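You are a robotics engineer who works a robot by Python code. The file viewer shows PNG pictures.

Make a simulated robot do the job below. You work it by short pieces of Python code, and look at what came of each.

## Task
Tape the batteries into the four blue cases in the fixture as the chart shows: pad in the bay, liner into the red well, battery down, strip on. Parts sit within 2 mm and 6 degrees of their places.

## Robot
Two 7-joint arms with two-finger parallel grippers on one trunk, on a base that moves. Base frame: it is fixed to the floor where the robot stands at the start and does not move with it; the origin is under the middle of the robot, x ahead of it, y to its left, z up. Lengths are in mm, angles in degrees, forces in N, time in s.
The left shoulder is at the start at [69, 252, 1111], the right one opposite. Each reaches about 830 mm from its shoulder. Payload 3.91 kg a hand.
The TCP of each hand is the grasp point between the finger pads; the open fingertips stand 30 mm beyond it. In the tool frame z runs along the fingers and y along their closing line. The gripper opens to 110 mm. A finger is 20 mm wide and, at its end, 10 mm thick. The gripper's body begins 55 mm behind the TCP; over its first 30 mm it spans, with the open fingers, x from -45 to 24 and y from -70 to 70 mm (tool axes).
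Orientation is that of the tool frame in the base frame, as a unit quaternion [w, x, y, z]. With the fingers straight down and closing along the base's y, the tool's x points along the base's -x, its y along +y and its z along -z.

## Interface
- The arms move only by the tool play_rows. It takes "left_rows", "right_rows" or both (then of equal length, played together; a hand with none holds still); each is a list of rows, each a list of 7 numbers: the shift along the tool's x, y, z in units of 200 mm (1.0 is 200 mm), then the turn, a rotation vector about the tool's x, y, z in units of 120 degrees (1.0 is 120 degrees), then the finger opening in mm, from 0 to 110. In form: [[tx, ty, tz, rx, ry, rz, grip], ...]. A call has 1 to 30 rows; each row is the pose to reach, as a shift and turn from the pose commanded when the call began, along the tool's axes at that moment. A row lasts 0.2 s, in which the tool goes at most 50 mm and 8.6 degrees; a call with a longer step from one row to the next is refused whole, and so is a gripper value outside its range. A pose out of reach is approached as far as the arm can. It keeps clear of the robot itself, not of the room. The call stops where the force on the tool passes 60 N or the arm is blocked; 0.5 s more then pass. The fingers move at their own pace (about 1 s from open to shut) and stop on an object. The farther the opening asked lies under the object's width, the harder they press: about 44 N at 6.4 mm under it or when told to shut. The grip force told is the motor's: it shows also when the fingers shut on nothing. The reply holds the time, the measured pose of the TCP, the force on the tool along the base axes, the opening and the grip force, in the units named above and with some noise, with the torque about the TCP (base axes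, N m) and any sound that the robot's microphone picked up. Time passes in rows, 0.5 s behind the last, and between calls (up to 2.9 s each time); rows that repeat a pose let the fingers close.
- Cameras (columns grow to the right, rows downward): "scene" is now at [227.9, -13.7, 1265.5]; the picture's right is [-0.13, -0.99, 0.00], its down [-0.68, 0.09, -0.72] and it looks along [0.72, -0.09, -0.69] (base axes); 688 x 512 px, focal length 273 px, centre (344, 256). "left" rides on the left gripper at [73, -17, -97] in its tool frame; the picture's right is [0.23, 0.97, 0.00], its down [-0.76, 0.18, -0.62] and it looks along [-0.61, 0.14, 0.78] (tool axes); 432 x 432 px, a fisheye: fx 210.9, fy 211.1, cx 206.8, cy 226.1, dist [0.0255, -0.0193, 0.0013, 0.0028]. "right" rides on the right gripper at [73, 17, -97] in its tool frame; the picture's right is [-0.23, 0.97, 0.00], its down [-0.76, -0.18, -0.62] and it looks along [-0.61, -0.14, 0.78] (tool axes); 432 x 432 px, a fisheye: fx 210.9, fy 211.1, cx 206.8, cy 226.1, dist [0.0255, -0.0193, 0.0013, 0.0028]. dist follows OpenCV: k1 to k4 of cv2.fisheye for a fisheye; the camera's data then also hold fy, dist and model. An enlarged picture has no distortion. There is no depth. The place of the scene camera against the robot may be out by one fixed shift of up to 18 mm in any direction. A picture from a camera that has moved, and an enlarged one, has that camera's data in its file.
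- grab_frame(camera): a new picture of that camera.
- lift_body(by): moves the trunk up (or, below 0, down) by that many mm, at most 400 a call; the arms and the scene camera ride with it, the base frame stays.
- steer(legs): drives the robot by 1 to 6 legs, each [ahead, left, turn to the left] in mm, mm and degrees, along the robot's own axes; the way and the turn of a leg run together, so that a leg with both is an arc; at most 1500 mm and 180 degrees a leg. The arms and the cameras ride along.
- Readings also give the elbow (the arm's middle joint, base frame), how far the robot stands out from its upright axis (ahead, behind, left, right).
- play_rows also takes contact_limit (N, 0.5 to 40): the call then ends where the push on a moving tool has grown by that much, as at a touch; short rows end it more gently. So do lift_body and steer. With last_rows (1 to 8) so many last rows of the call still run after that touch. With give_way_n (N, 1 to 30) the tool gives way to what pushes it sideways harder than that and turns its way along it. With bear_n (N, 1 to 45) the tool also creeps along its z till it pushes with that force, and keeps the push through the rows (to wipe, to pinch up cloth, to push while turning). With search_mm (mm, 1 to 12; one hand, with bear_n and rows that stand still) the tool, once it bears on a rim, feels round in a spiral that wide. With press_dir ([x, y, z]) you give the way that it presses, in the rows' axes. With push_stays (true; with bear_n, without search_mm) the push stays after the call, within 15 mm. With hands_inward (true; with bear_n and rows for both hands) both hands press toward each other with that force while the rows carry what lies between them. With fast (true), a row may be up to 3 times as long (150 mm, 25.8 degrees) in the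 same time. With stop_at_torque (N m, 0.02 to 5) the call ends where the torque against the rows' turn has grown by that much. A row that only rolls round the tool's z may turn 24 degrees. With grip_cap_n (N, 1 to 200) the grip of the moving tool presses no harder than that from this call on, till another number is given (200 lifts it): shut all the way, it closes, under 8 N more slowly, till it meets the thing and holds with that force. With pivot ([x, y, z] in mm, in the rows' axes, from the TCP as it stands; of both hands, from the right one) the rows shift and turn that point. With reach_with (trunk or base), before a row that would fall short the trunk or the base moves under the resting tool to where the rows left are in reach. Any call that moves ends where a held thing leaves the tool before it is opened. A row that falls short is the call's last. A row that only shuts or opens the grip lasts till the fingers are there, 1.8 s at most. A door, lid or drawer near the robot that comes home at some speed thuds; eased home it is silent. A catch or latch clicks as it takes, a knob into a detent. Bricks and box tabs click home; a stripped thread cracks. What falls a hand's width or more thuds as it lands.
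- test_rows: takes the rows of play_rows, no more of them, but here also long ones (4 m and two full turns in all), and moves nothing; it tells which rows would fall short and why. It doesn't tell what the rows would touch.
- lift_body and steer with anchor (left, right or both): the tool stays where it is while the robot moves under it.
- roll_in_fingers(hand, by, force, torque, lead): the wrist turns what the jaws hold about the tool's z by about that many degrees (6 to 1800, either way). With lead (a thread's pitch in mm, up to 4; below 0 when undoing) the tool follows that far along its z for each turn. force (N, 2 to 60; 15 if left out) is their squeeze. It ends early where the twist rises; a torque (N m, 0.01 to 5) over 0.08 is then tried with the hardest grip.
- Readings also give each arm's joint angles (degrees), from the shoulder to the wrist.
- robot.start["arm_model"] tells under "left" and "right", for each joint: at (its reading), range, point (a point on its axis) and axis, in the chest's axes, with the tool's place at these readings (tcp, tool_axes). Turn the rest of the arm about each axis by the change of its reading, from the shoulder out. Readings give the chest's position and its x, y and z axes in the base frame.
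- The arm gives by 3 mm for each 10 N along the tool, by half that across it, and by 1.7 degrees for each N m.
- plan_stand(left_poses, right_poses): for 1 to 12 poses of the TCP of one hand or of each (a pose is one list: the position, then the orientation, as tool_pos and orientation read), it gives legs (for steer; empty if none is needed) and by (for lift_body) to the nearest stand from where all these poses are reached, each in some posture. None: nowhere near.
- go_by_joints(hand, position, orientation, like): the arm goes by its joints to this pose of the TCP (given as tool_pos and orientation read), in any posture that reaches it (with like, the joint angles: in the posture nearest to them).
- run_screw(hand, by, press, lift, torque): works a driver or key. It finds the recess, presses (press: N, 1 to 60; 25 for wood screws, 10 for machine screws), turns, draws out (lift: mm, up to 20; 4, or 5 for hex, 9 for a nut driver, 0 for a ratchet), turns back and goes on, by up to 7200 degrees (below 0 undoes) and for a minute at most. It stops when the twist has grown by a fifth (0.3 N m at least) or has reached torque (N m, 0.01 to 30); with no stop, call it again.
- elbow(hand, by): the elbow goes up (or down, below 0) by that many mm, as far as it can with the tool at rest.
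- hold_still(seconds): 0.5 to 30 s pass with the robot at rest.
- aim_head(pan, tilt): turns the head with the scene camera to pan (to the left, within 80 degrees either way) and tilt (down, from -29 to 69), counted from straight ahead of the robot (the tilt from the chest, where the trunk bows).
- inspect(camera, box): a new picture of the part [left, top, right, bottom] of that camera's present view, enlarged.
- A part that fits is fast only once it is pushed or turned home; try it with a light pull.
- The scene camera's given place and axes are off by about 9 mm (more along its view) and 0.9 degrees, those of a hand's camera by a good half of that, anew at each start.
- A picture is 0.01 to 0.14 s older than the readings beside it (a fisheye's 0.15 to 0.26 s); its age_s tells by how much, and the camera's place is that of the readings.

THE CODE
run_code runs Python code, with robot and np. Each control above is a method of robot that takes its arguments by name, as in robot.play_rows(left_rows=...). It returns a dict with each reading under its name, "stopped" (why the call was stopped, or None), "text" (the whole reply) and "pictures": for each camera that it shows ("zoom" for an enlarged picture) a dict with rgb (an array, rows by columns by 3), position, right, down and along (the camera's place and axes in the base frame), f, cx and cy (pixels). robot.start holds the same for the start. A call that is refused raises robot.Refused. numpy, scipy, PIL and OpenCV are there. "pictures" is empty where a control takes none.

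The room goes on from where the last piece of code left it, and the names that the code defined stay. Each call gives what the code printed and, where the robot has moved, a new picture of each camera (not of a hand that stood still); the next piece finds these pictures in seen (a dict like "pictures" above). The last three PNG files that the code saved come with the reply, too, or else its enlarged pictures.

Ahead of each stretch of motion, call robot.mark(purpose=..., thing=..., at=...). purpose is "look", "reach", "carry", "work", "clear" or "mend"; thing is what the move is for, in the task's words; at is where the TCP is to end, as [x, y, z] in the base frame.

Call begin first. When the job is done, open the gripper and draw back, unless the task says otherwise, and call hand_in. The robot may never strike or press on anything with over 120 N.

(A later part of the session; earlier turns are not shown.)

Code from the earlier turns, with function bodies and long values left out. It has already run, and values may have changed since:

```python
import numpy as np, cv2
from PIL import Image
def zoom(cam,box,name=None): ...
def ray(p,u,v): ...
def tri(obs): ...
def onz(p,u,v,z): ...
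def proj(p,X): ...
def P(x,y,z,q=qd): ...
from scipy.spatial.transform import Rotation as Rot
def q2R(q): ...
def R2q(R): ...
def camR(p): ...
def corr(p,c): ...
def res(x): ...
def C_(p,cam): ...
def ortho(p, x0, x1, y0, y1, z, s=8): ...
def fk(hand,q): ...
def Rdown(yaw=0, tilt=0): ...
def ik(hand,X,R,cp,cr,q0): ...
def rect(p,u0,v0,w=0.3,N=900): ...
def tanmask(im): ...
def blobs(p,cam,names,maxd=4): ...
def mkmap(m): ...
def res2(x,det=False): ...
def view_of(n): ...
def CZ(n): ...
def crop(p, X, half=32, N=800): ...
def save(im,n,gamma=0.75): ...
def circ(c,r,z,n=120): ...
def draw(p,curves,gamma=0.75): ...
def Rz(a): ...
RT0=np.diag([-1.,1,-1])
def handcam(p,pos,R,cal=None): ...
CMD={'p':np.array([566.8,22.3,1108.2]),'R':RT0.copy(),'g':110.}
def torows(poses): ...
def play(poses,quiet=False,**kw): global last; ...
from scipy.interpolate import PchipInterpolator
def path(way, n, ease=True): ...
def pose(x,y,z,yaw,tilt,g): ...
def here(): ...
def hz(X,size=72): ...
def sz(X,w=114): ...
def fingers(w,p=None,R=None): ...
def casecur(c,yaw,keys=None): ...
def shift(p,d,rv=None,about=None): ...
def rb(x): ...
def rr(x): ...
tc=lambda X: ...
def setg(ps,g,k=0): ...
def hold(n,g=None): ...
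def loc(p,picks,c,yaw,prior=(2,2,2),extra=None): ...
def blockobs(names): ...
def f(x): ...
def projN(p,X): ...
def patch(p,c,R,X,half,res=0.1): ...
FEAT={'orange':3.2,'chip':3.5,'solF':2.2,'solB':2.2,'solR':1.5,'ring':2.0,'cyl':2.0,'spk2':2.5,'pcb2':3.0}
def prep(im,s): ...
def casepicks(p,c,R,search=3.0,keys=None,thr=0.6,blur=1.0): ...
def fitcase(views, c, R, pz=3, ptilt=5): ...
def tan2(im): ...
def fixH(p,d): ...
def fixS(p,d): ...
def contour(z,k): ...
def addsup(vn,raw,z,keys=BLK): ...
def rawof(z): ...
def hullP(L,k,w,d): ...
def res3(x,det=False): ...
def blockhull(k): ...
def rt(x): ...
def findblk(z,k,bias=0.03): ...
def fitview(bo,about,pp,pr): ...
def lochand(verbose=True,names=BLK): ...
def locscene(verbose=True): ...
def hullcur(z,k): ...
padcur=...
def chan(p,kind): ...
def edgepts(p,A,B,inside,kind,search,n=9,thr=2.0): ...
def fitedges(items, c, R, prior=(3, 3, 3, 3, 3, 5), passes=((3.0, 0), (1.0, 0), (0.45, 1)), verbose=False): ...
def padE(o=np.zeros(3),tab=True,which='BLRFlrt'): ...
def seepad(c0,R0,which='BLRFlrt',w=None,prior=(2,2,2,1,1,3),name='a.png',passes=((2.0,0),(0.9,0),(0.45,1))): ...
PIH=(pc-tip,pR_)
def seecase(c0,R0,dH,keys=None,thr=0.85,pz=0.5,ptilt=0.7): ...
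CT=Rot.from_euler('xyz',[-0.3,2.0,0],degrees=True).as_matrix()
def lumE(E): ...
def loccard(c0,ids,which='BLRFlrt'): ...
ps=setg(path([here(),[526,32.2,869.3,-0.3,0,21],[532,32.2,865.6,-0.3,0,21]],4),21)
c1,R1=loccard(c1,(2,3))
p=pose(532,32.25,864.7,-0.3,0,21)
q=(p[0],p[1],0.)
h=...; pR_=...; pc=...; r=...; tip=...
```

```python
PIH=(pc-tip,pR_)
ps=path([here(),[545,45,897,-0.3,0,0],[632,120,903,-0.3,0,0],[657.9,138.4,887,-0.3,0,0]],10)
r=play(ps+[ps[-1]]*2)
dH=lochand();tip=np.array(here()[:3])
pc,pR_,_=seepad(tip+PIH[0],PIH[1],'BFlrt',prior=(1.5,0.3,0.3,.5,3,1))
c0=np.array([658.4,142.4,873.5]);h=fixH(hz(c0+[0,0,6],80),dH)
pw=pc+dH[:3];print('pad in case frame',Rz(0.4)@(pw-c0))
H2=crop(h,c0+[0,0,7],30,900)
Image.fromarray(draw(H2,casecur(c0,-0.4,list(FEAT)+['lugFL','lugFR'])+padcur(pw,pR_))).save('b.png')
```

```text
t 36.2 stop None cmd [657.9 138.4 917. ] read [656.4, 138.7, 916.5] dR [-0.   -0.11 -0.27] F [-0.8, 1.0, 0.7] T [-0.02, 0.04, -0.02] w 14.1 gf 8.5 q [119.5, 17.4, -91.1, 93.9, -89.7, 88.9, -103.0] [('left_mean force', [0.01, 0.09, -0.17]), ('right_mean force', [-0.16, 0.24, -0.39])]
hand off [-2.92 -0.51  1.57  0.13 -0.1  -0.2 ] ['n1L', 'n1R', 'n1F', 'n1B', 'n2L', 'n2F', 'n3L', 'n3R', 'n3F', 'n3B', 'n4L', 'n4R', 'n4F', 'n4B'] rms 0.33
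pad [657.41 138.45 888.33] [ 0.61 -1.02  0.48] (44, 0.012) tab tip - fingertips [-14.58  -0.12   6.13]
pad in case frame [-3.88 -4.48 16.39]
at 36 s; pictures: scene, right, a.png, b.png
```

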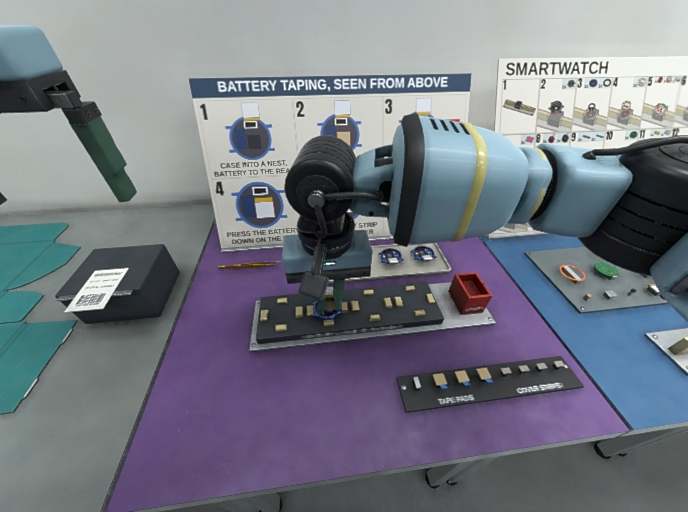

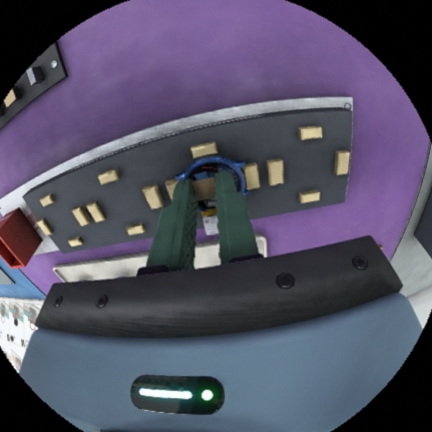

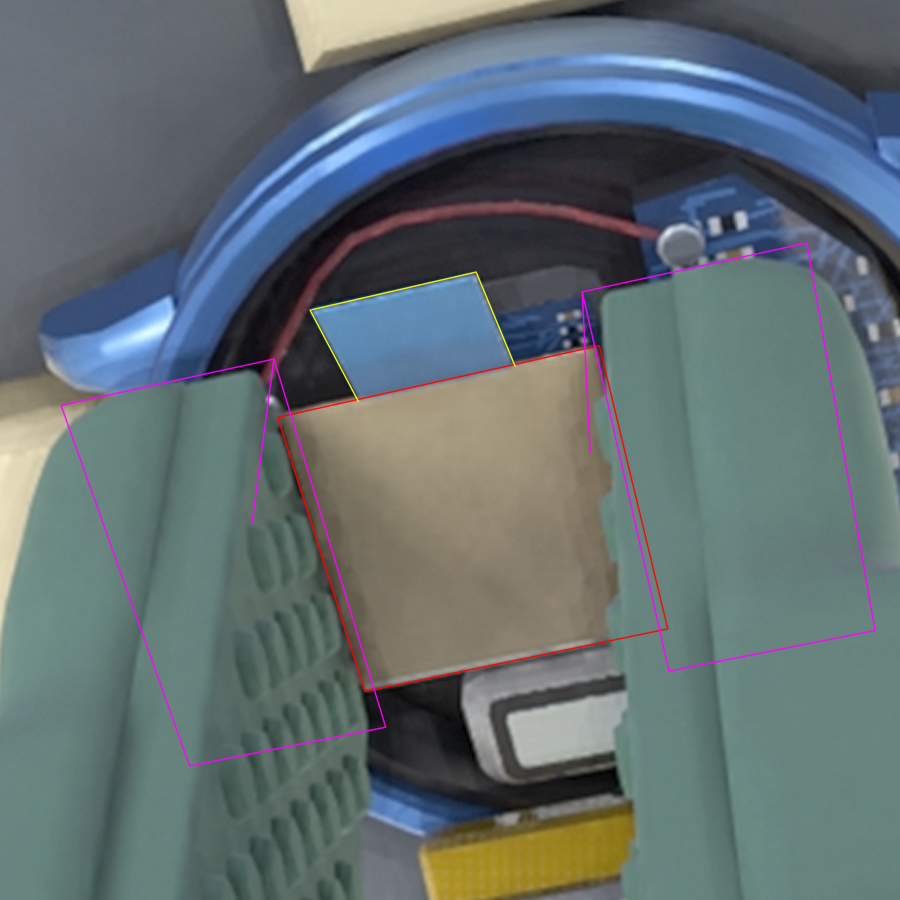

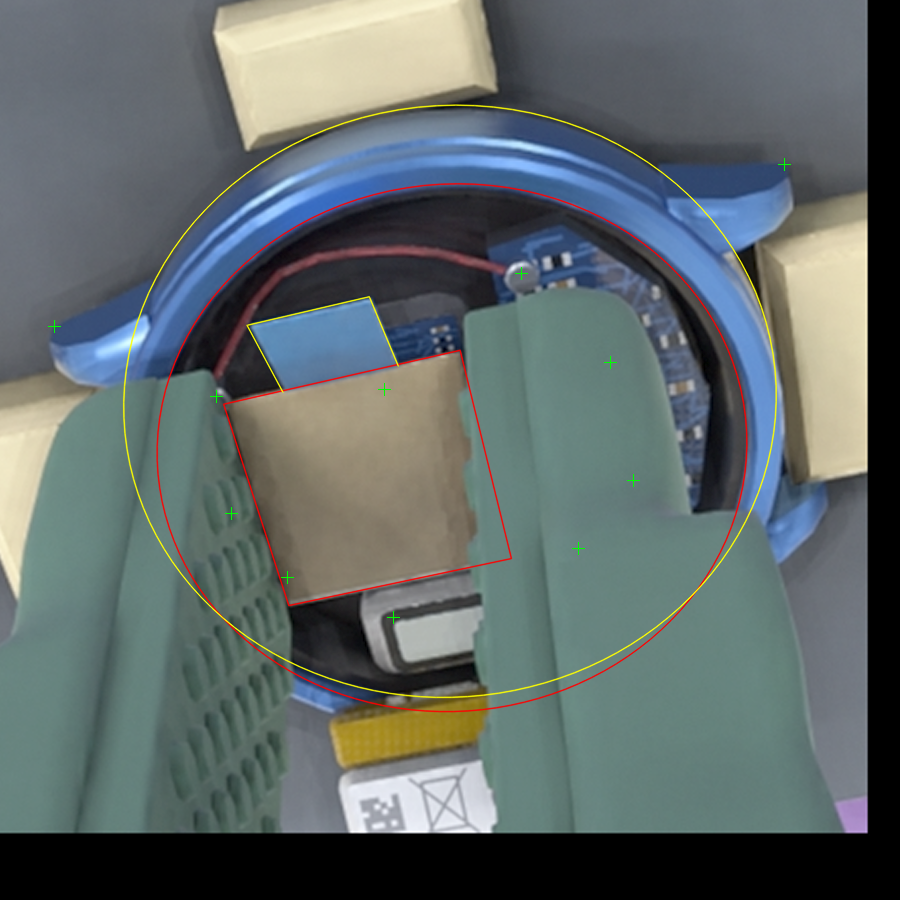

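```python
r=play([pose(657.8,138.95,z,-0.3,0,0) for z in(885,883.3,882.5,882,881.5,881,880.5,880,879.5,879,878.5)],contact_limit=2)
print(CMD['p']-[0,0,30])
dH=lochand();tip=np.array(here()[:3]);print('tips in map',tip+dH[:3])
pc,pR_,_=seepad(tip+PIH[0],PIH[1],'BFlrt',prior=(1.5,0.3,0.3,.5,3,1))
cc,Rc,h=seecase(c0,Rz(-0.4)@CT,dH,keys=['solF','spk2'],thr=0.7,pz=0.2,ptilt=0.3)
pw=pc+dH[:3];print('pad in case frame',Rz(0.4)@(pw-cc))
H2=crop(h,c0+[0,0,7],30,900)
Image.fromarray(draw(H2,casecur(c0,-0.4,list(FEAT)+['lugFL','lugFR'])+padcur(pw,pR_))).save('b.png')
save(crop(sz(c0),c0+[0,0,10],30,900),'c.png',0.7)
```

```text
t 38.2 stop stopped in row 7 (right hand): the force on the tool changed by as much as was asked; the commanded pose now lies on the row's line, as far along as the tool got cmd [656.2 138.2 912.5] read [656.2, 138.2, 912.5] dR [-0.   -0.11 -0.27] F [-0.9, -0.4, 0.4] T [0.0, 0.03, 0.01] w 14.1 gf 8.5 q [119.0, 17.2, -91.4, 93.8, -90.2, 88.5, -102.9] []
[656.2 138.2 882.5]
hand off [-1.68  0.64  0.72  0.2  -0.15 -0.22] ['n1L', 'n1R', 'n1F', 'n1B', 'n2L', 'n2F', 'n3L', 'n3R', 'n3F', 'n3B', 'n4L', 'n4R', 'n4F', 'n4B'] rms 0.34
tips in map [654.52 138.84 883.22]
pad [655.71 138.25 883.84] [ 0.59 -1.01  0.41] (44, 0.011) tab tip - fingertips [-14.58  -0.1    6.14]
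case [658.6  142.31 873.5 ] [-0.3   2.   -0.38] 0.0 {'spk2': 0.92}
pad in case frame [-4.55 -3.45 11.06]
at 38 s; pictures: scene, right, a.png, b.png, c.png
```

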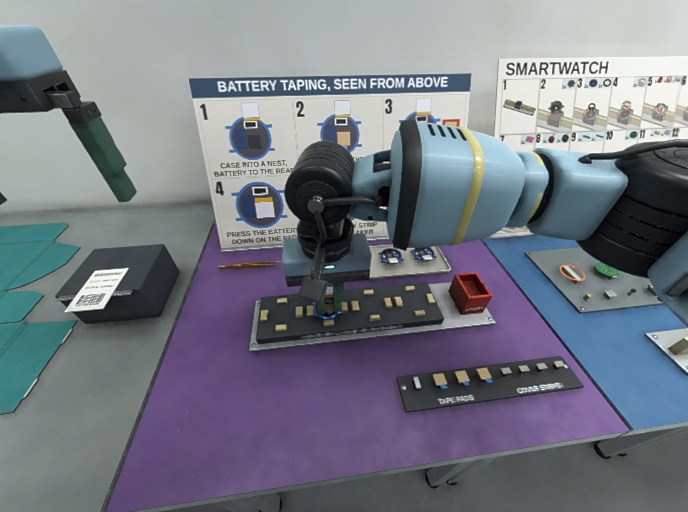

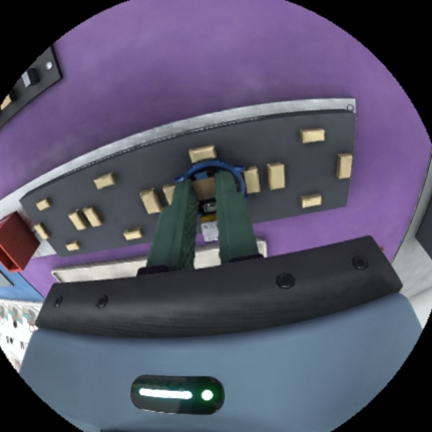

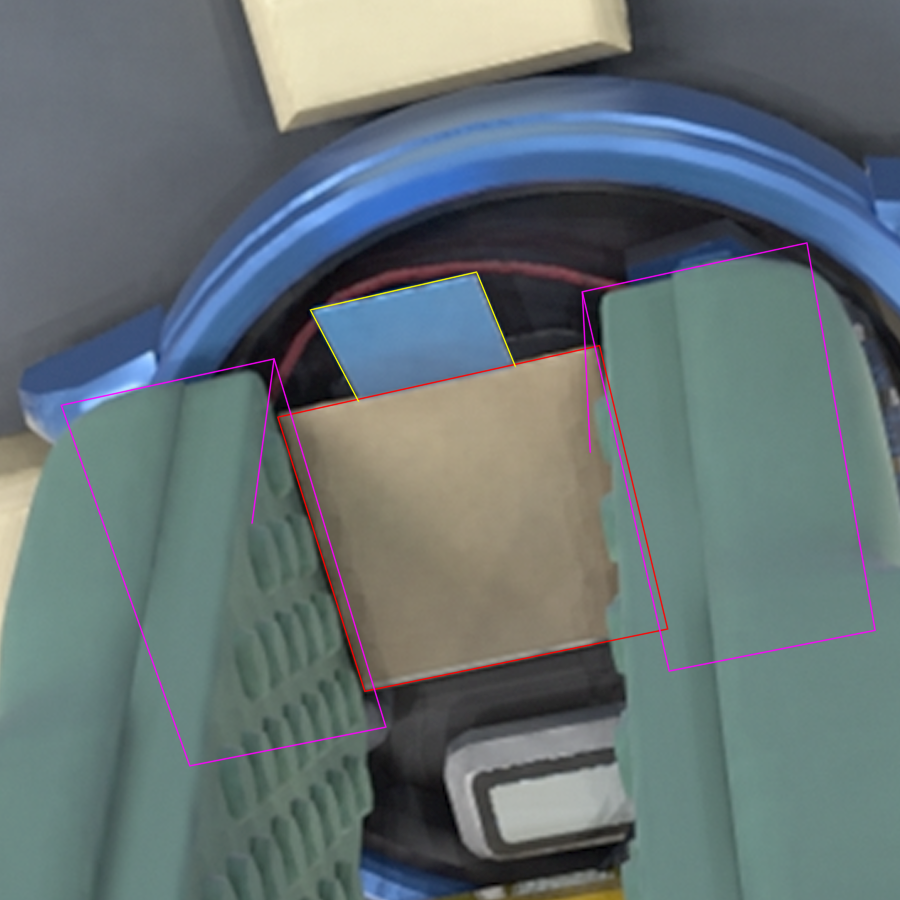

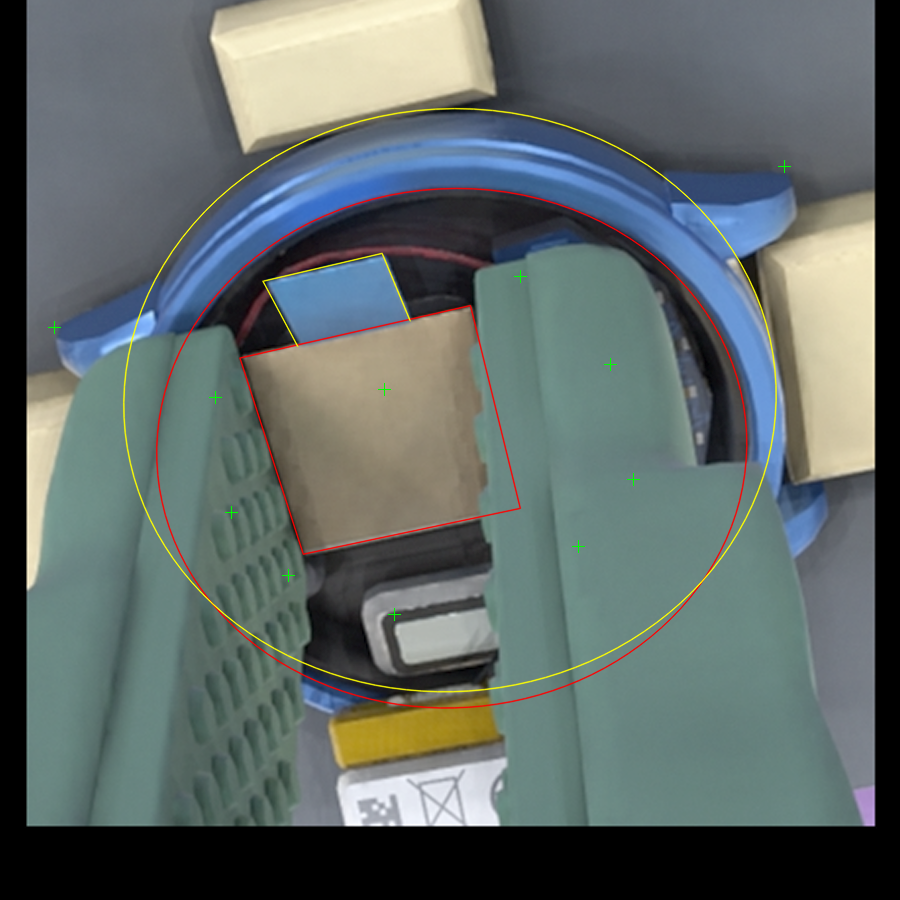

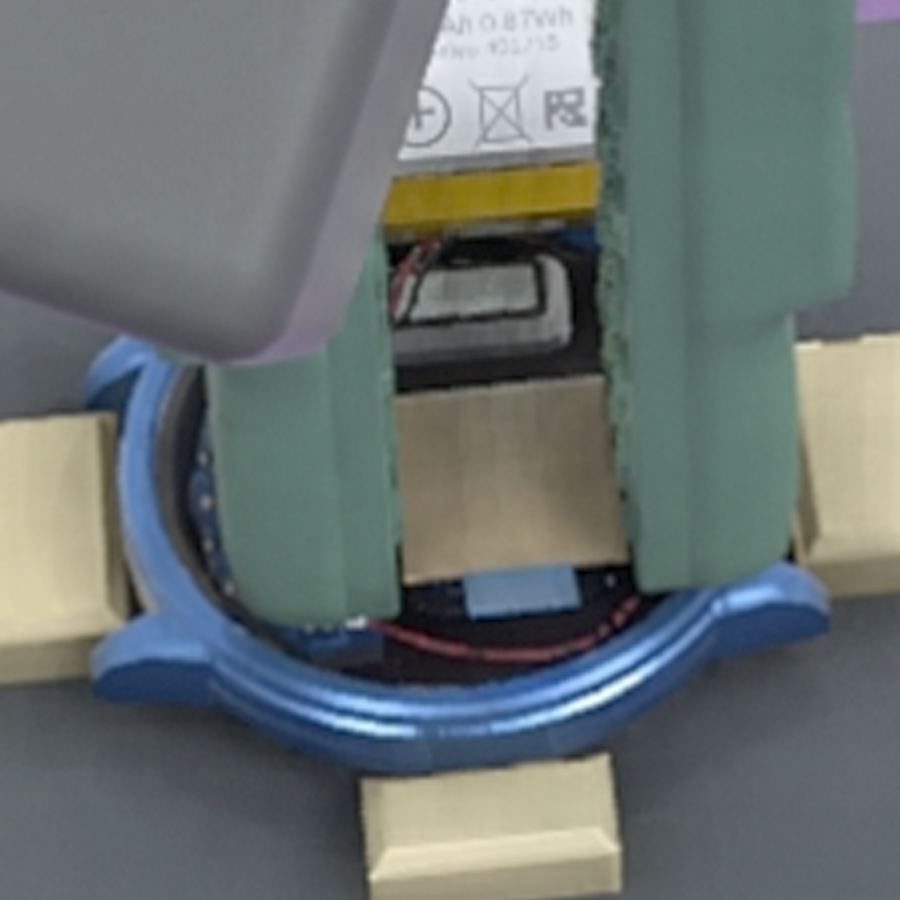

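```python
t0=np.array(here()[:3])+[0.6,-0.45,0.25]
p=pose(*t0,-0.5,0,0);q=(p[0],p[1],18.5)
r=play([p,p,q,q,q])
dH=lochand();tip=np.array(here()[:3]);print('tips in map',tip+dH[:3])
cc,Rc,h=seecase(c0,Rz(-0.4)@CT,dH,keys=['solF','spk2'],thr=0.7,pz=0.2,ptilt=0.3)
pc,pR_,_=seepad(cc+[-4,-4,5.4]-dH[:3],Rz(-0.4),'BFlrt',prior=(2,2,0.4,1,2,4))
pw=pc+dH[:3];print('pad in case frame',Rz(0.4)@(pw-cc))
save(crop(h,c0+[-4,-4,7],22,900),'b.png',0.6)
save(crop(sz(c0),c0+[0,0,10],30,900),'c.png',0.7)
```

```text
t 39.4 stop None cmd [656.8  137.75 912.75] read [658.3, 138.2, 912.3] dR [-0.   -0.11 -0.07] F [0.1, 0.6, -0.4] T [-0.01, 0.02, -0.05] w 18.0 gf 0.1 q [119.0, 17.4, -91.4, 93.8, -90.2, 88.5, -103.1] [('left_mean force', [-0.1, -0.38, 0.12]), ('right_mean force', [0.23, 0.11, -0.17])]
hand off [-1.5   0.08  0.48  0.2  -0.17  0.02] ['n1L', 'n1R', 'n1F', 'n1B', 'n2L', 'n2F', 'n3L', 'n3R', 'n3F', 'n3B', 'n4L', 'n4R', 'n4F', 'n4B'] rms 0.32
tips in map [655.3  137.83 883.23]
case [658.53 142.19 873.5 ] [-0.3   2.   -0.51] 0.0 {'spk2': 0.93}
pad [656.55 137.82 878.16] [ 0.09  0.13 -0.44] (45, 0.015) tab tip - fingertips [-14.24   0.17   0.49]
pad in case frame [-3.45 -4.32  5.14]
at 39 s; pictures: scene, right, a.png, b.png, c.png
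```

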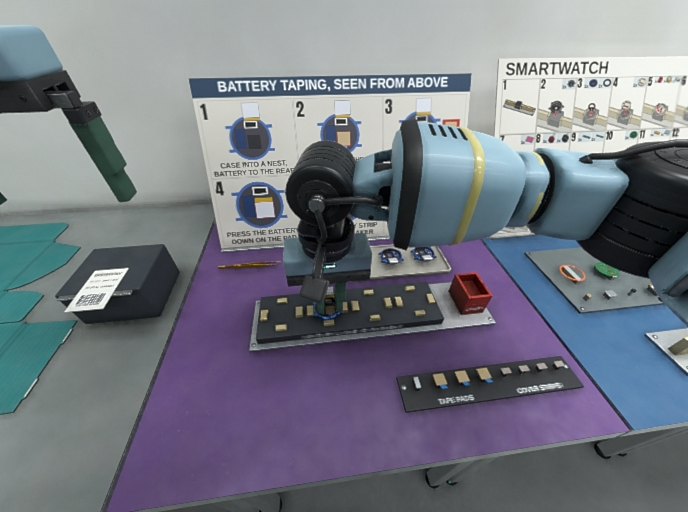

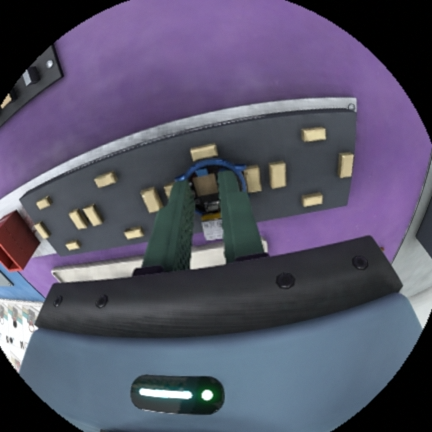

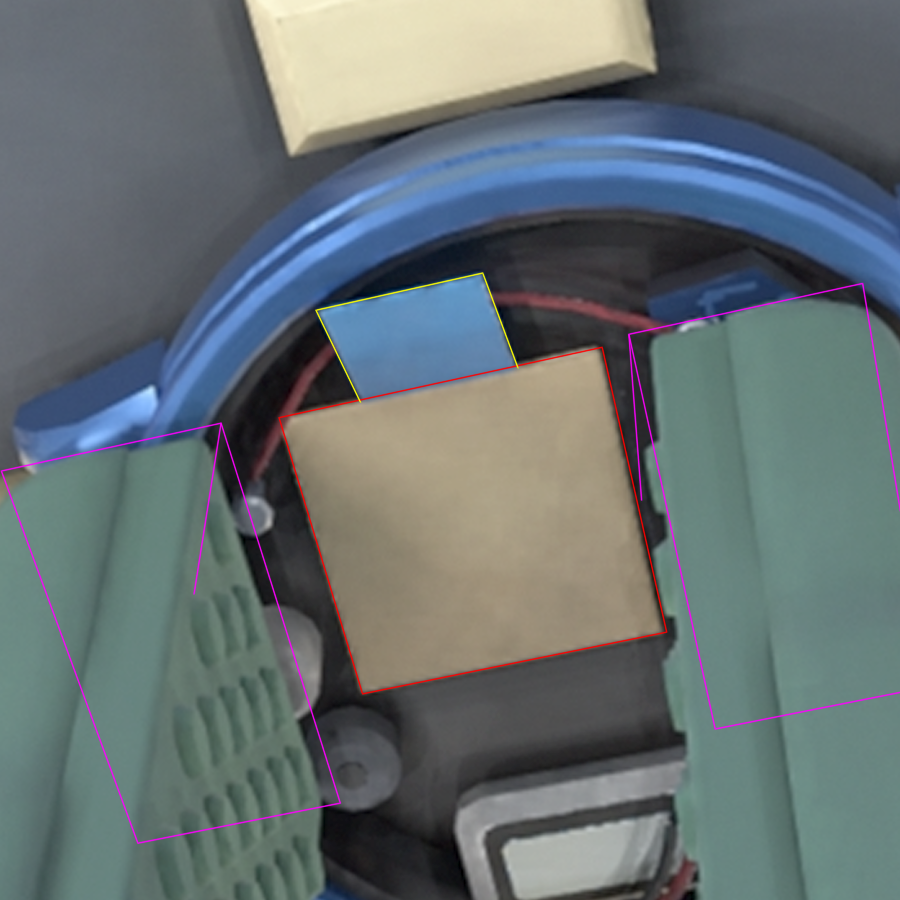

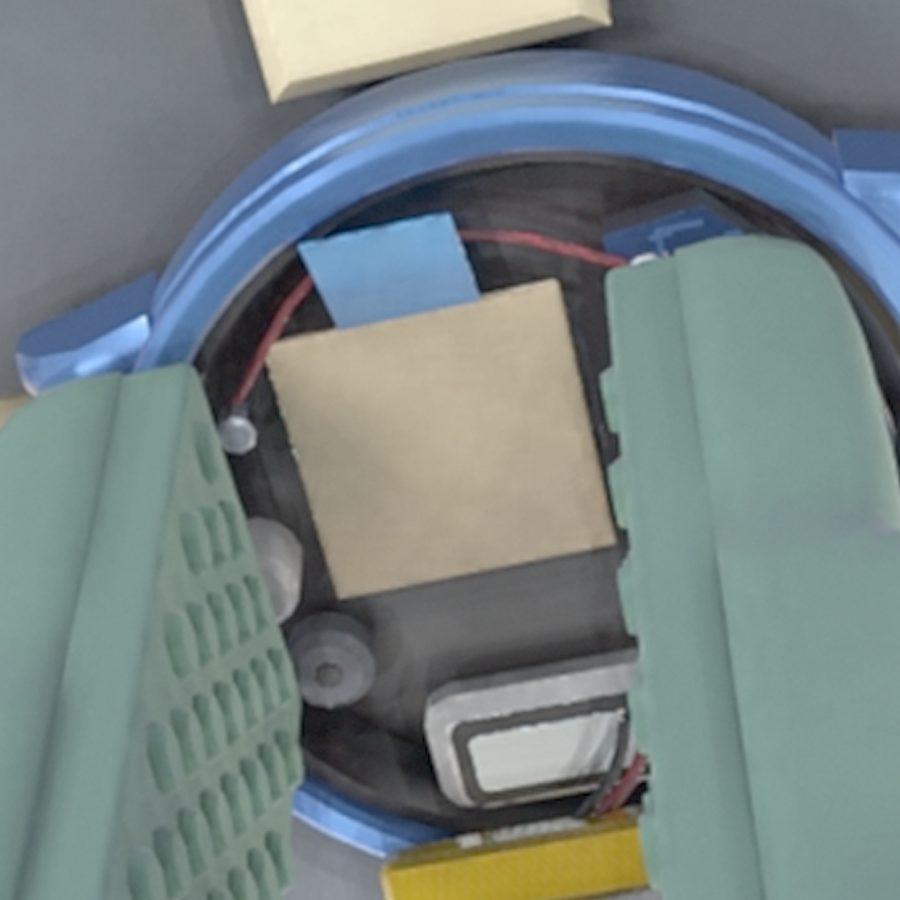

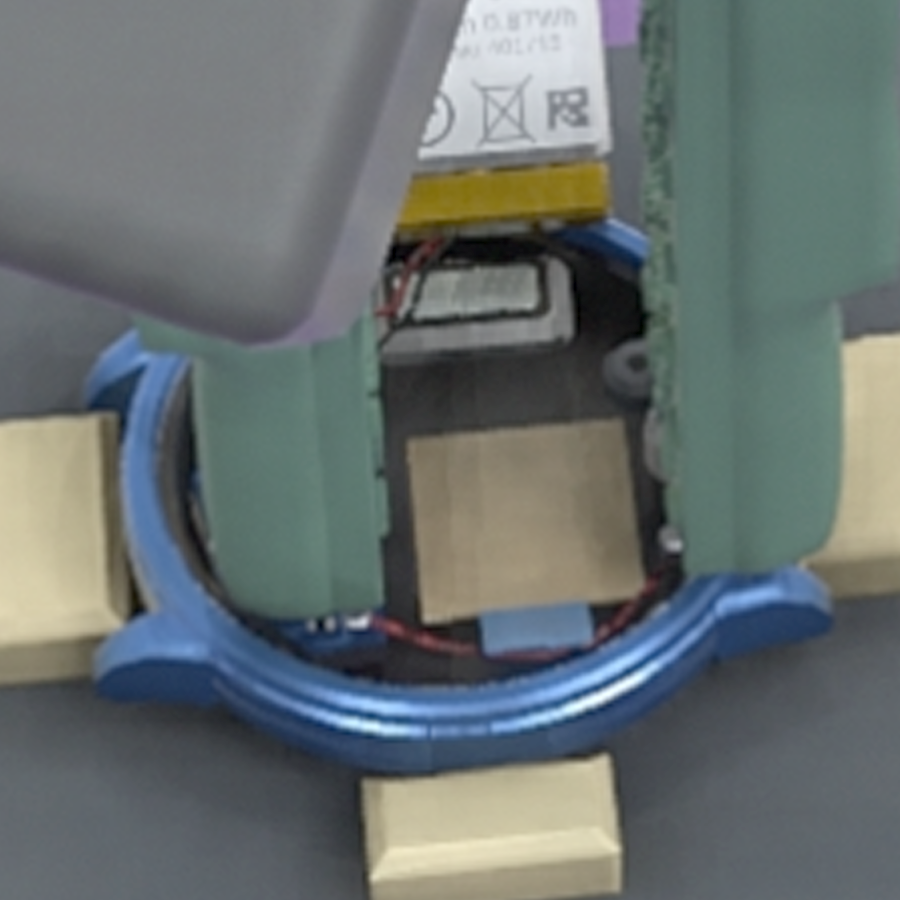

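```python
def Rfull(yaw,tilt,roll): return Rz(yaw)@Rot.from_euler('x',roll,degrees=True).as_matrix()@Rdown(0,tilt)
def angles(R):
    e=Rot.from_matrix(R@RT0.T).as_euler('ZXY',degrees=True);return e[0],e[2],e[1]
def hereP(pt): return [*(CMD['p']+CMD['R']@pt),*angles(CMD['R'])]
def poseP(w,pt,g):
    R=Rfull(*w[3:6]);return (np.array(w[:3],float)-R@np.array(pt,float),R,float(g))
def pathP(way,n,pt,g,ease=True):
    W=np.array(way,float);d=np.linalg.norm(np.diff(W[:,:3],axis=0),axis=1)+0.7*np.abs(np.diff(W[:,3:],axis=0)).sum(1)+1e-3
    s=np.r_[0,np.cumsum(d**0.7)];s/=s[-1];f=PchipInterpolator(s,W);t=np.arange(1,n+1)/n
    if ease: t=0.35*t+0.65*(t*t*(3-2*t))
    return [poseP(w,pt,g) for w in f(t)]
def fingerpts(w):
    xs=np.linspace(-10,10,21);out=[]
    for s in(1,-1):
        ys=s*(w/2+np.linspace(0,10,11))
        out+=[[x,y,30] for x in xs for y in ys]
        for z in(29,28,26,24,22,19,16,13,10): out+=[[x,y,z] for x in xs for y in ys[[0,-1]]]+[[x,y,z] for x in(-10,10) for y in ys]
    return np.array(out,float)
def clearance(ps,cc,yaw,off,w,tab=True,batt='open'):
    F=fingerpts(w);out=[]
    for p,R,g in ps:
        Q=(F@R.T+p+off-cc)@Rz(yaw);x,y,z=Q.T;r=np.hypot(x,y);o={}
        def m(name,mask,h):
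            if mask.any(): o[name]=float((z-h)[mask].min())
        m('rim',(r>19.3)&(r<22.2),9.6);m('pcb',(y>4.9)&(r<19.3)&(np.abs(x)<13),7.7);m('cyl',np.hypot(x-.5,y+15.3)<2.4,8.5);m('spk',(x>9)&(x<17.5)&(y>-9)&(y<5.5),8.4);m('floor',r<19.3,5.3)
        if tab: m('tab',(x<-11)&(x>-18)&(np.abs(y+4.1)<3.8),5.5+(-11-x)*.72)
        if batt=='open': m('batt',(x>14.5)&(x<34)&(np.abs(y+4)<9),13.7+(x-15)*.47)
        if batt=='down': m('batt',(x>-12)&(x<7.7)&(np.abs(y+4)<9),9.4)
        k=min(o,key=o.get) if o else None;out.append((k,round(o[k],1)) if k else None)
    return out
print(angles(Rfull(3,-15,13)),hereP([0,0,30]))
off=dH[:3].copy();cc2=cc.copy();yawc=-0.4
def inC(v,cc_=None): return (cc2 if cc_ is None else cc_)+Rz(yawc)@np.array(v,float)-off
pt=np.array([10,-19.1,30.])
h0=hereP(pt)
way=[h0,[*inC([-11,-19,12.5]),-0.5,-5,5],[*inC([-6.8,-8,11]),-0.5,-14,12],[*inC([-6.5,-7,6.3]),-0.5,-15,13]]
ps=pathP(way,8,pt,18.5);print(clearance(ps,cc2,yawc,off,18.2))
pr=[poseP([*inC([-6.5,-7,z]),-0.5,-15,13],pt,18.5) for z in(5.2,4.1,3.0,2.2,2.2,2.2,2.2)]
print(clearance(pr[:1],cc2,yawc,off,18.2))
robot.mark(purpose='work',thing='press the pad onto the floor of the bay',at=list(map(float,pr[0][0])))
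r=play(ps+pr)
dH=lochand();print('corner in case frame',Rz(-yawc)@(CMD['p']+CMD['R']@pt+dH[:3]-cc2))
h=fixH(hz(cc2+[-4,-4,6],80),dH);Image.fromarray(draw(crop(h,cc2+[-4,-4,7],24,900),fingers(18.2,CMD['p']+dH[:3])+padcur(pw,pR_),0.6)).save('b.png')
save(crop(sz(c0),c0+[0,0,10],30,900),'c.png',0.7)
```

```text
(np.float64(3.000000000000001), np.float64(-14.999999999999998), np.float64(13.000000000000005)) [np.float64(656.8000000000001), np.float64(137.75), np.float64(882.75), np.float64(-0.5), np.float64(0.0), np.float64(0.0)]
[('rim', 1.2), ('rim', 2.5), ('rim', 2.9), ('cyl', 5.0), ('floor', 6.5), ('floor', 5.7), ('floor', 3.2), ('floor', 1.0)]
[('floor', -0.1)]
t 42.5 stop None cmd [655.48 146.65 910.27] read [655.6, 146.3, 912.7] dR [-0.07 -0.42 -0.16] F [0.0, 1.3, 6.4] T [-0.1, -0.02, 0.0] w 17.9 gf 0.0 q [116.5, 24.9, -90.6, 108.7, -107.1, 75.2, -91.9] [('left_mean force', [0.0, 0.14, -0.25]), ('right_mean force', [-0.55, -0.63, 6.47])]
hand off [-1.84  0.43  3.19  0.06 -0.28 -0.12] ['n1L', 'n1R', 'n1F', 'n1B', 'n2R', 'n2F', 'n3L', 'n3R', 'n3F', 'n3B', 'n4L', 'n4R', 'n4F', 'n4B'] rms 0.22
corner in case frame [-6.84 -6.65  4.91]
at 43 s; pictures: scene, right, b.png, c.png
```

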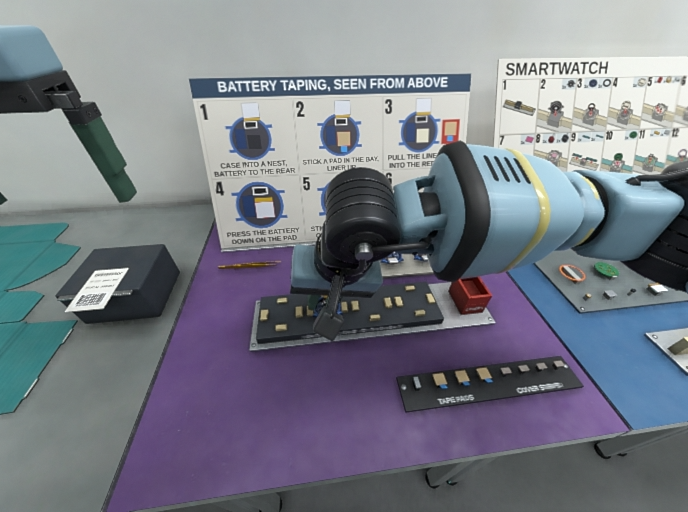

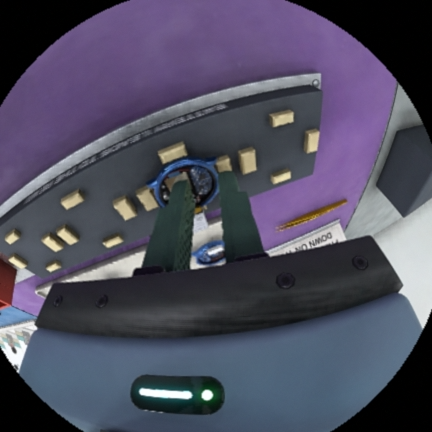

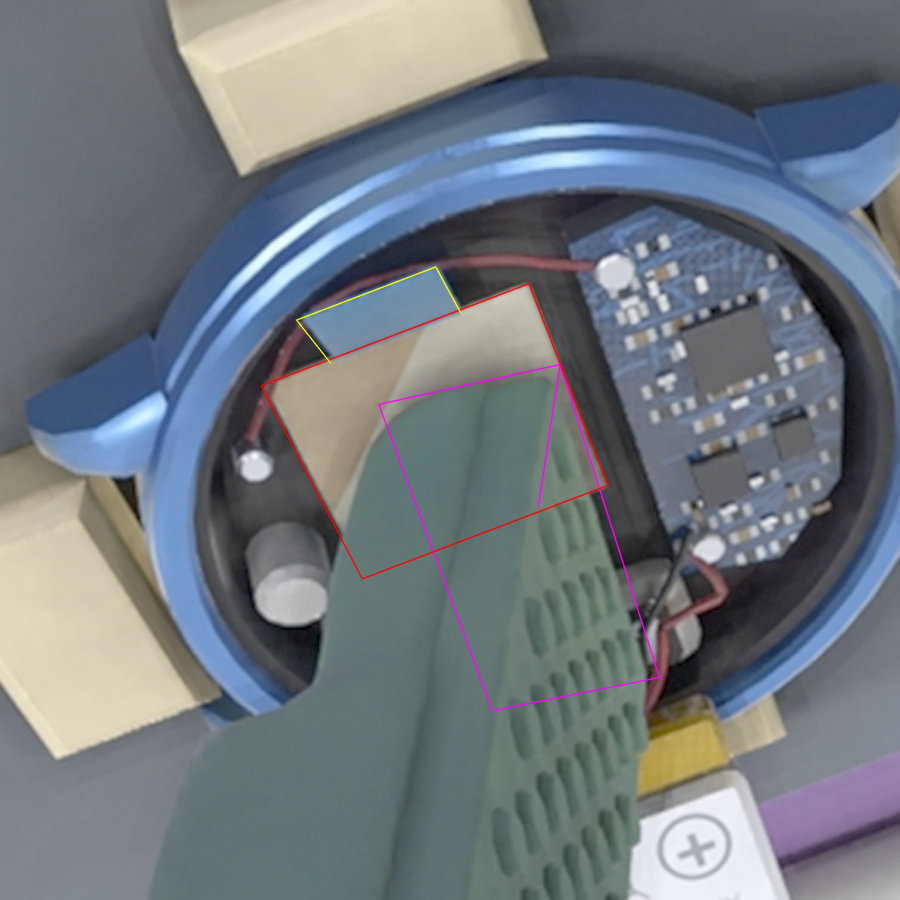

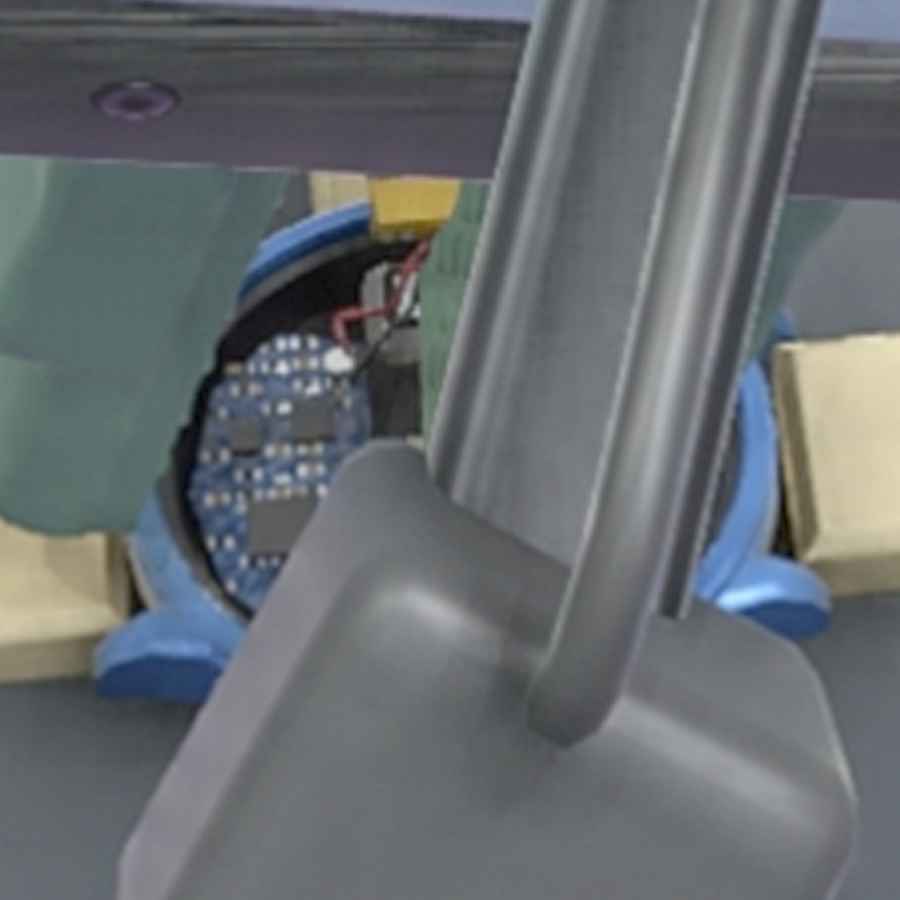

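```python
pr=[poseP([*inC([-6.5,-7,z]),-0.5,-15,13],pt,18.5) for z in(1.2,0.4,0.4,0.4)]
r=play(pr)
robot.mark(purpose='reach',thing="liner's tab",at=list(map(float,inC([-17,-4.2,39.7]))))
endp=pose(*inC([-17,-4.2,11]),-0.5,0,12);e_=endp[0]+endp[1]@pt
way=[hereP(pt),[*inC([-6.8,-7.5,10]),-0.5,-14.5,12.5],[*inC([-17,-16,14.5]),-0.5,-6,5],[*e_,-0.5,0,0]]
ps=pathP(way,8,pt,12);print(clearance(ps,cc2,yawc,off,14))
r=play(ps[:2]and setg(ps[:2],18.5)+ps[2:]+[ps[-1]]*2)
dH=lochand();tip=np.array(here()[:3]);print('tips in map',tip+dH[:3])
pc,pR_,h=seepad(pw-dH[:3],Rz(-0.4),'BFlrt',prior=(2,2,0.4,1,2,4))
print('pad in case frame',Rz(0.4)@(pc+dH[:3]-cc2))
```

```text
t 43.4 stop None cmd [655.48 146.65 908.47] read [655.6, 146.3, 912.7] dR [-0.07 -0.42 -0.16] F [0.0, -0.9, 7.9] T [-0.14, -0.01, 0.0] w 17.9 gf 0.1 q [116.5, 24.9, -90.6, 108.7, -107.1, 75.3, -91.9] [('left_mean force', [0.16, -0.13, -0.28]), ('right_mean force', [-0.18, -0.77, 8.85])]
[('floor', -0.6), ('floor', 4.4), ('floor', 7.0), ('tab', 7.8), ('tab', 5.0), ('tab', 4.2), ('rim', 2.9), ('rim', 1.4)]
t 45.6 stop None cmd [643.01 138.03 914.02] read [643.4, 137.1, 913.5] dR [-0.12 -0.11 -0.07] F [-0.6, -0.3, 0.2] T [-0.02, 0.02, 0.0] w 12.4 gf 0.2 q [118.9, 18.0, -91.1, 96.9, -90.3, 89.1, -100.5] [('left_mean force', [0.22, -0.44, 0.11]), ('right_mean force', [-0.09, -0.22, -0.29])]
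hand off [-1.57  0.12  0.64  0.12 -0.13 -0.05] ['n1L', 'n1R', 'n1F', 'n1B', 'n2L', 'n2F', 'n3R', 'n3F', 'n3B', 'n4L', 'n4R', 'n4F', 'n4B'] rms 0.35
tips in map [641.44 138.15 884.66]
pad [656.82 137.76 877.74] [ 0.04 -0.08 -0.09] (41, 0.016) tab tip - fingertips [-0.19 -0.26 -1.25]
pad in case frame [-3.25 -4.34  4.88]
at 46 s; pictures: scene, right, a.png
```

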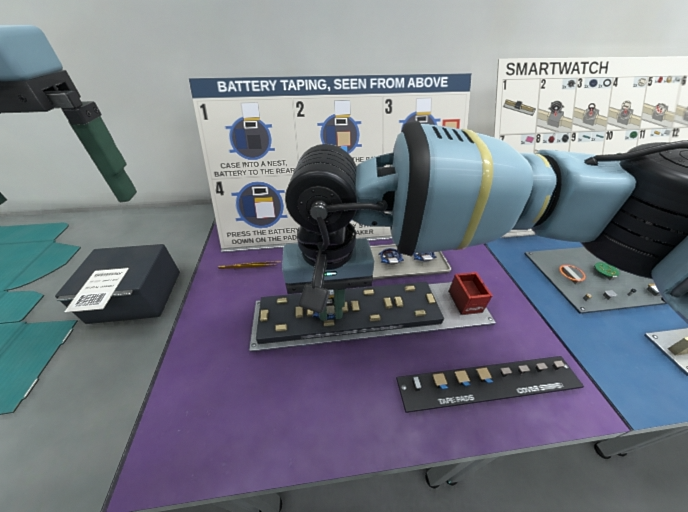

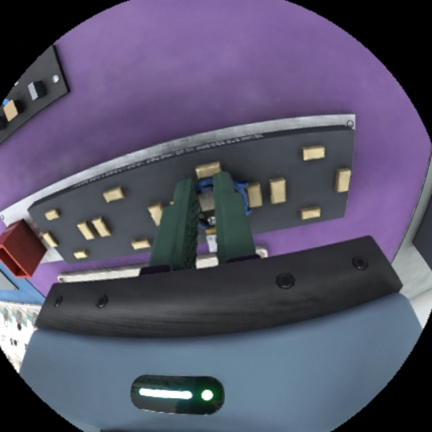

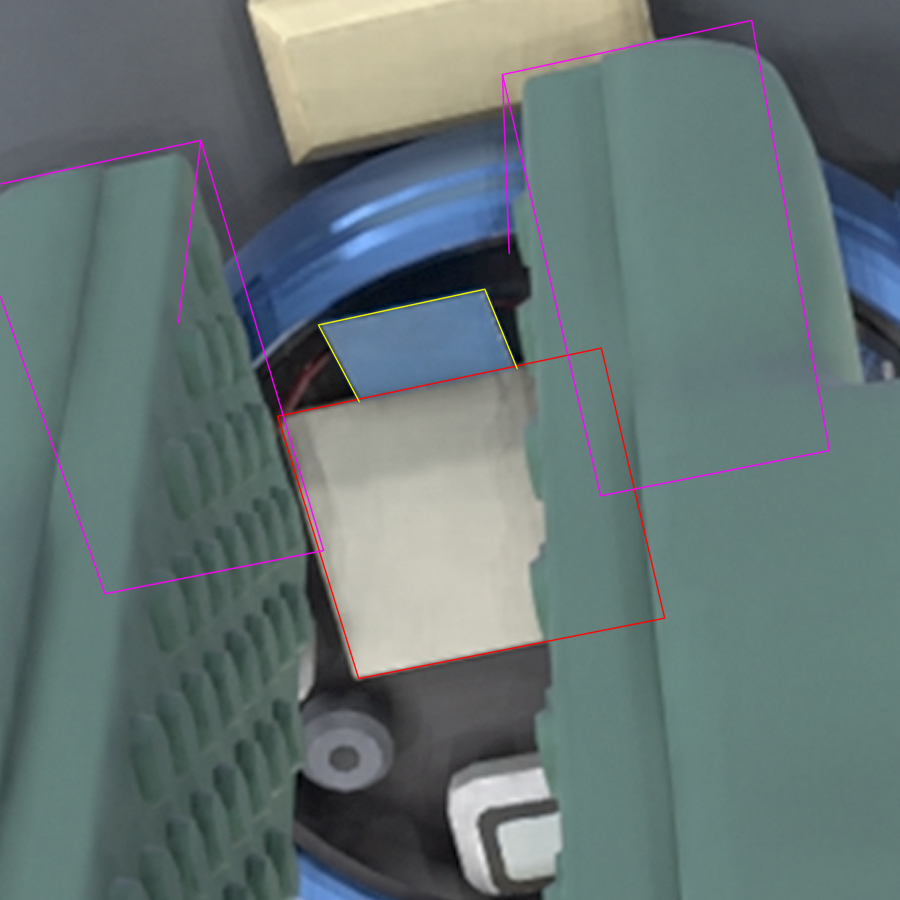

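```python
t0=np.array(here()[:3])
p=pose(*(t0+[0,-0.25,-1.3]),-0.5,0,12);p2=pose(*(t0+[0,-0.25,-2.2]),-0.5,0,12)
r=play([p,p2,p2,p2])
r=play(hold(2,0),grip_cap_n=10)
dH=lochand();tip=np.array(here()[:3]);print('tips in map',tip+dH[:3])
h=hz(pc+[-8,0,3],72);save(crop(h,pc+[-10,0,3],15,900),'a.png',0.6)
save(crop(sz(c0),c0+[-14,-4,10],20,900),'c.png',0.6)
```

```text
t 46.5 stop None cmd [643.01 137.78 911.82] read [643.7, 137.6, 912.8] dR [-0.12 -0.11 -0.07] F [0.3, -0.7, 1.6] T [0.03, -0.02, 0.01] w 12.4 gf 0.1 q [118.8, 17.9, -91.1, 96.9, -90.5, 88.9, -100.5] [('left_mean force', [0.33, -0.25, -0.01]), ('right_mean force', [-0.21, 0.08, 1.78])]
t 47.5 stop None cmd [643.01 137.78 911.82] read [643.6, 137.8, 912.7] dR [-0.   -0.23 -0.07] F [0.2, 0.3, 2.7] T [0.0, -0.01, 0.0] w 6.1 gf 19.8 q [118.7, 18.0, -91.1, 96.9, -90.5, 88.9, -100.5] [('left_mean force', [0.04, 0.23, -0.34]), ('right_mean force', [-0.17, 0.1, 2.26])]
hand off [-1.79  0.84  1.33  0.1  -0.22 -0.06] ['n1L', 'n1R', 'n1F', 'n1B', 'n2L', 'n2F', 'n3L', 'n3R', 'n3F', 'n3B', 'n4L', 'n4R', 'n4F', 'n4B'] rms 0.36
tips in map [641.21 138.62 883.15]
at 48 s; pictures: scene, right, a.png, c.png
```

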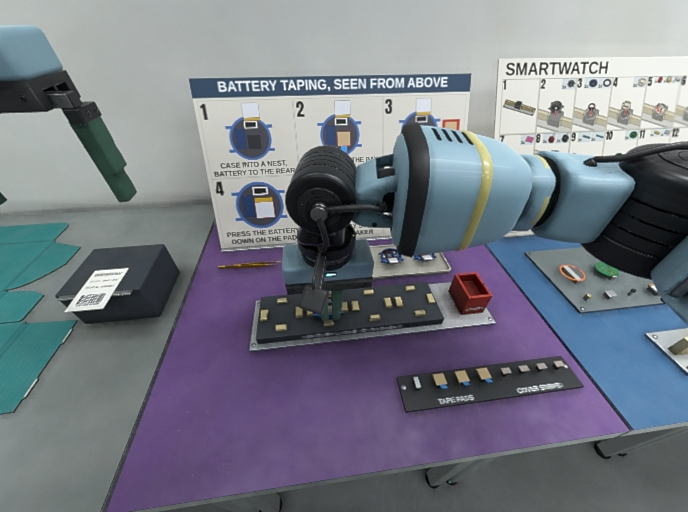

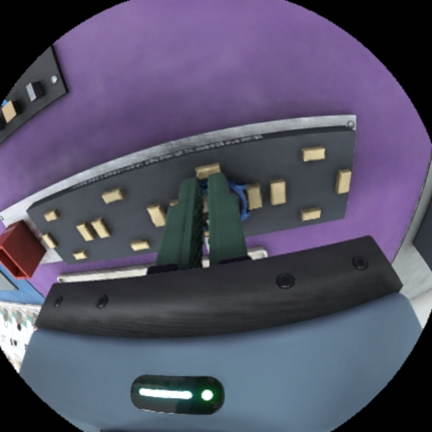

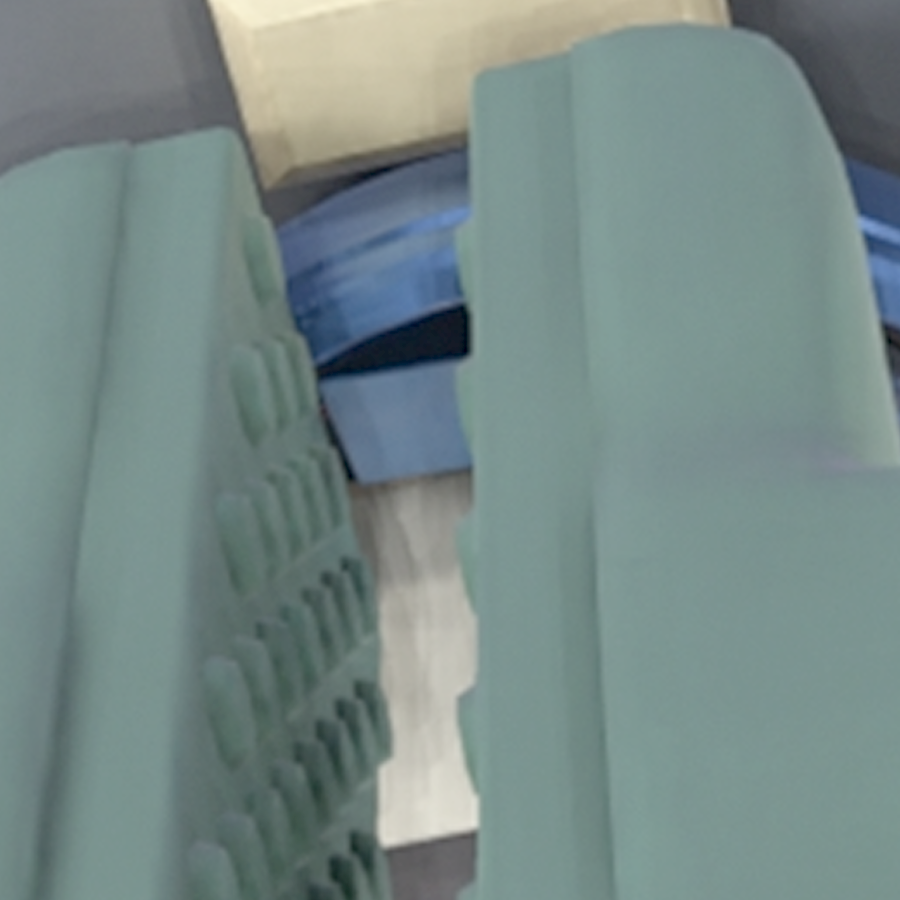

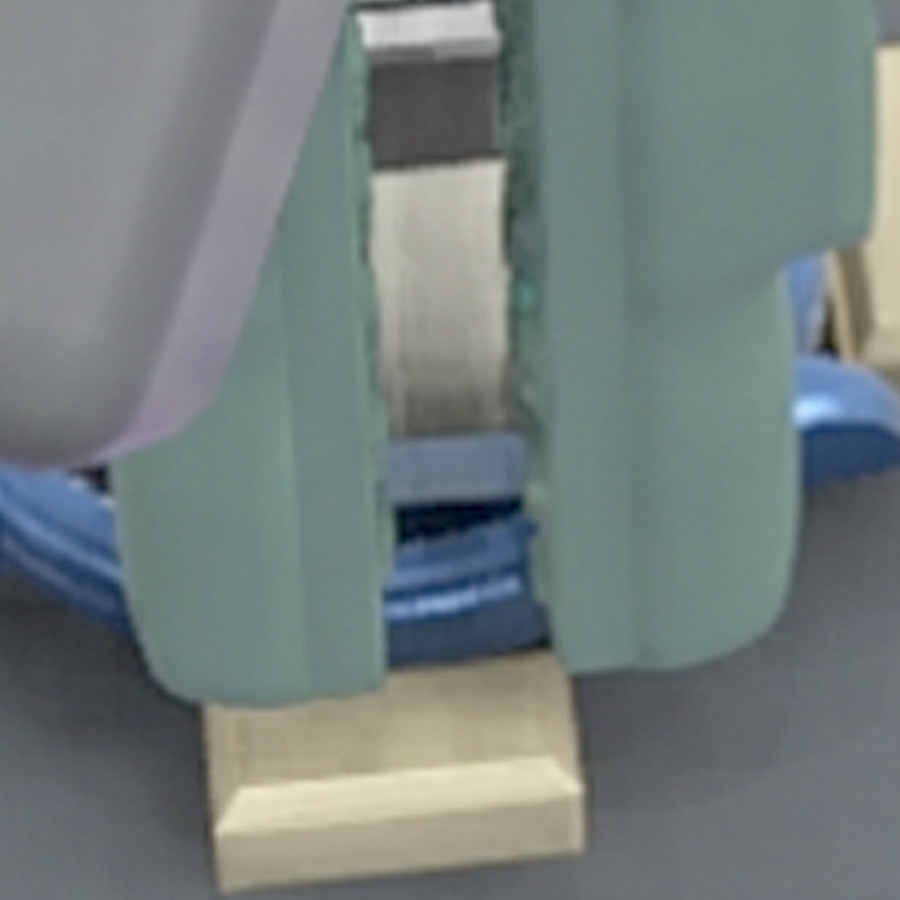

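```python
t0=np.array(here()[:3])
robot.mark(purpose='work',thing='pull the liner off the pad',at=list(map(float,CMD['p']+[0,-6,16])))
r=play([pose(*(t0+d),-0.5,0,0) for d in([0,0,1.2],[0,0,2.4],[0,0,4],[0,0,7],[0,-1,11],[0,-3,16],[0,-3,16])])
tip=np.array(here()[:3]);h=hz(tip+[8,0,-10],90);save(crop(h,tip+[8,0,-10],28,900),'a.png',0.6)
save(crop(sz(c0),c0+[-8,-4,15],32,900),'c.png',0.6)
```

```text
t 49.2 stop None cmd [643.01 134.78 927.82] read [642.9, 135.3, 928.8] dR [-0.12 -0.11 -0.07] F [0.6, 0.0, 0.3] T [-0.02, -0.03, -0.01] w 6.0 gf 19.2 q [120.0, 18.4, -90.0, 97.2, -89.1, 90.2, -100.7] []
at 49 s; pictures: scene, right, a.png, c.png
```

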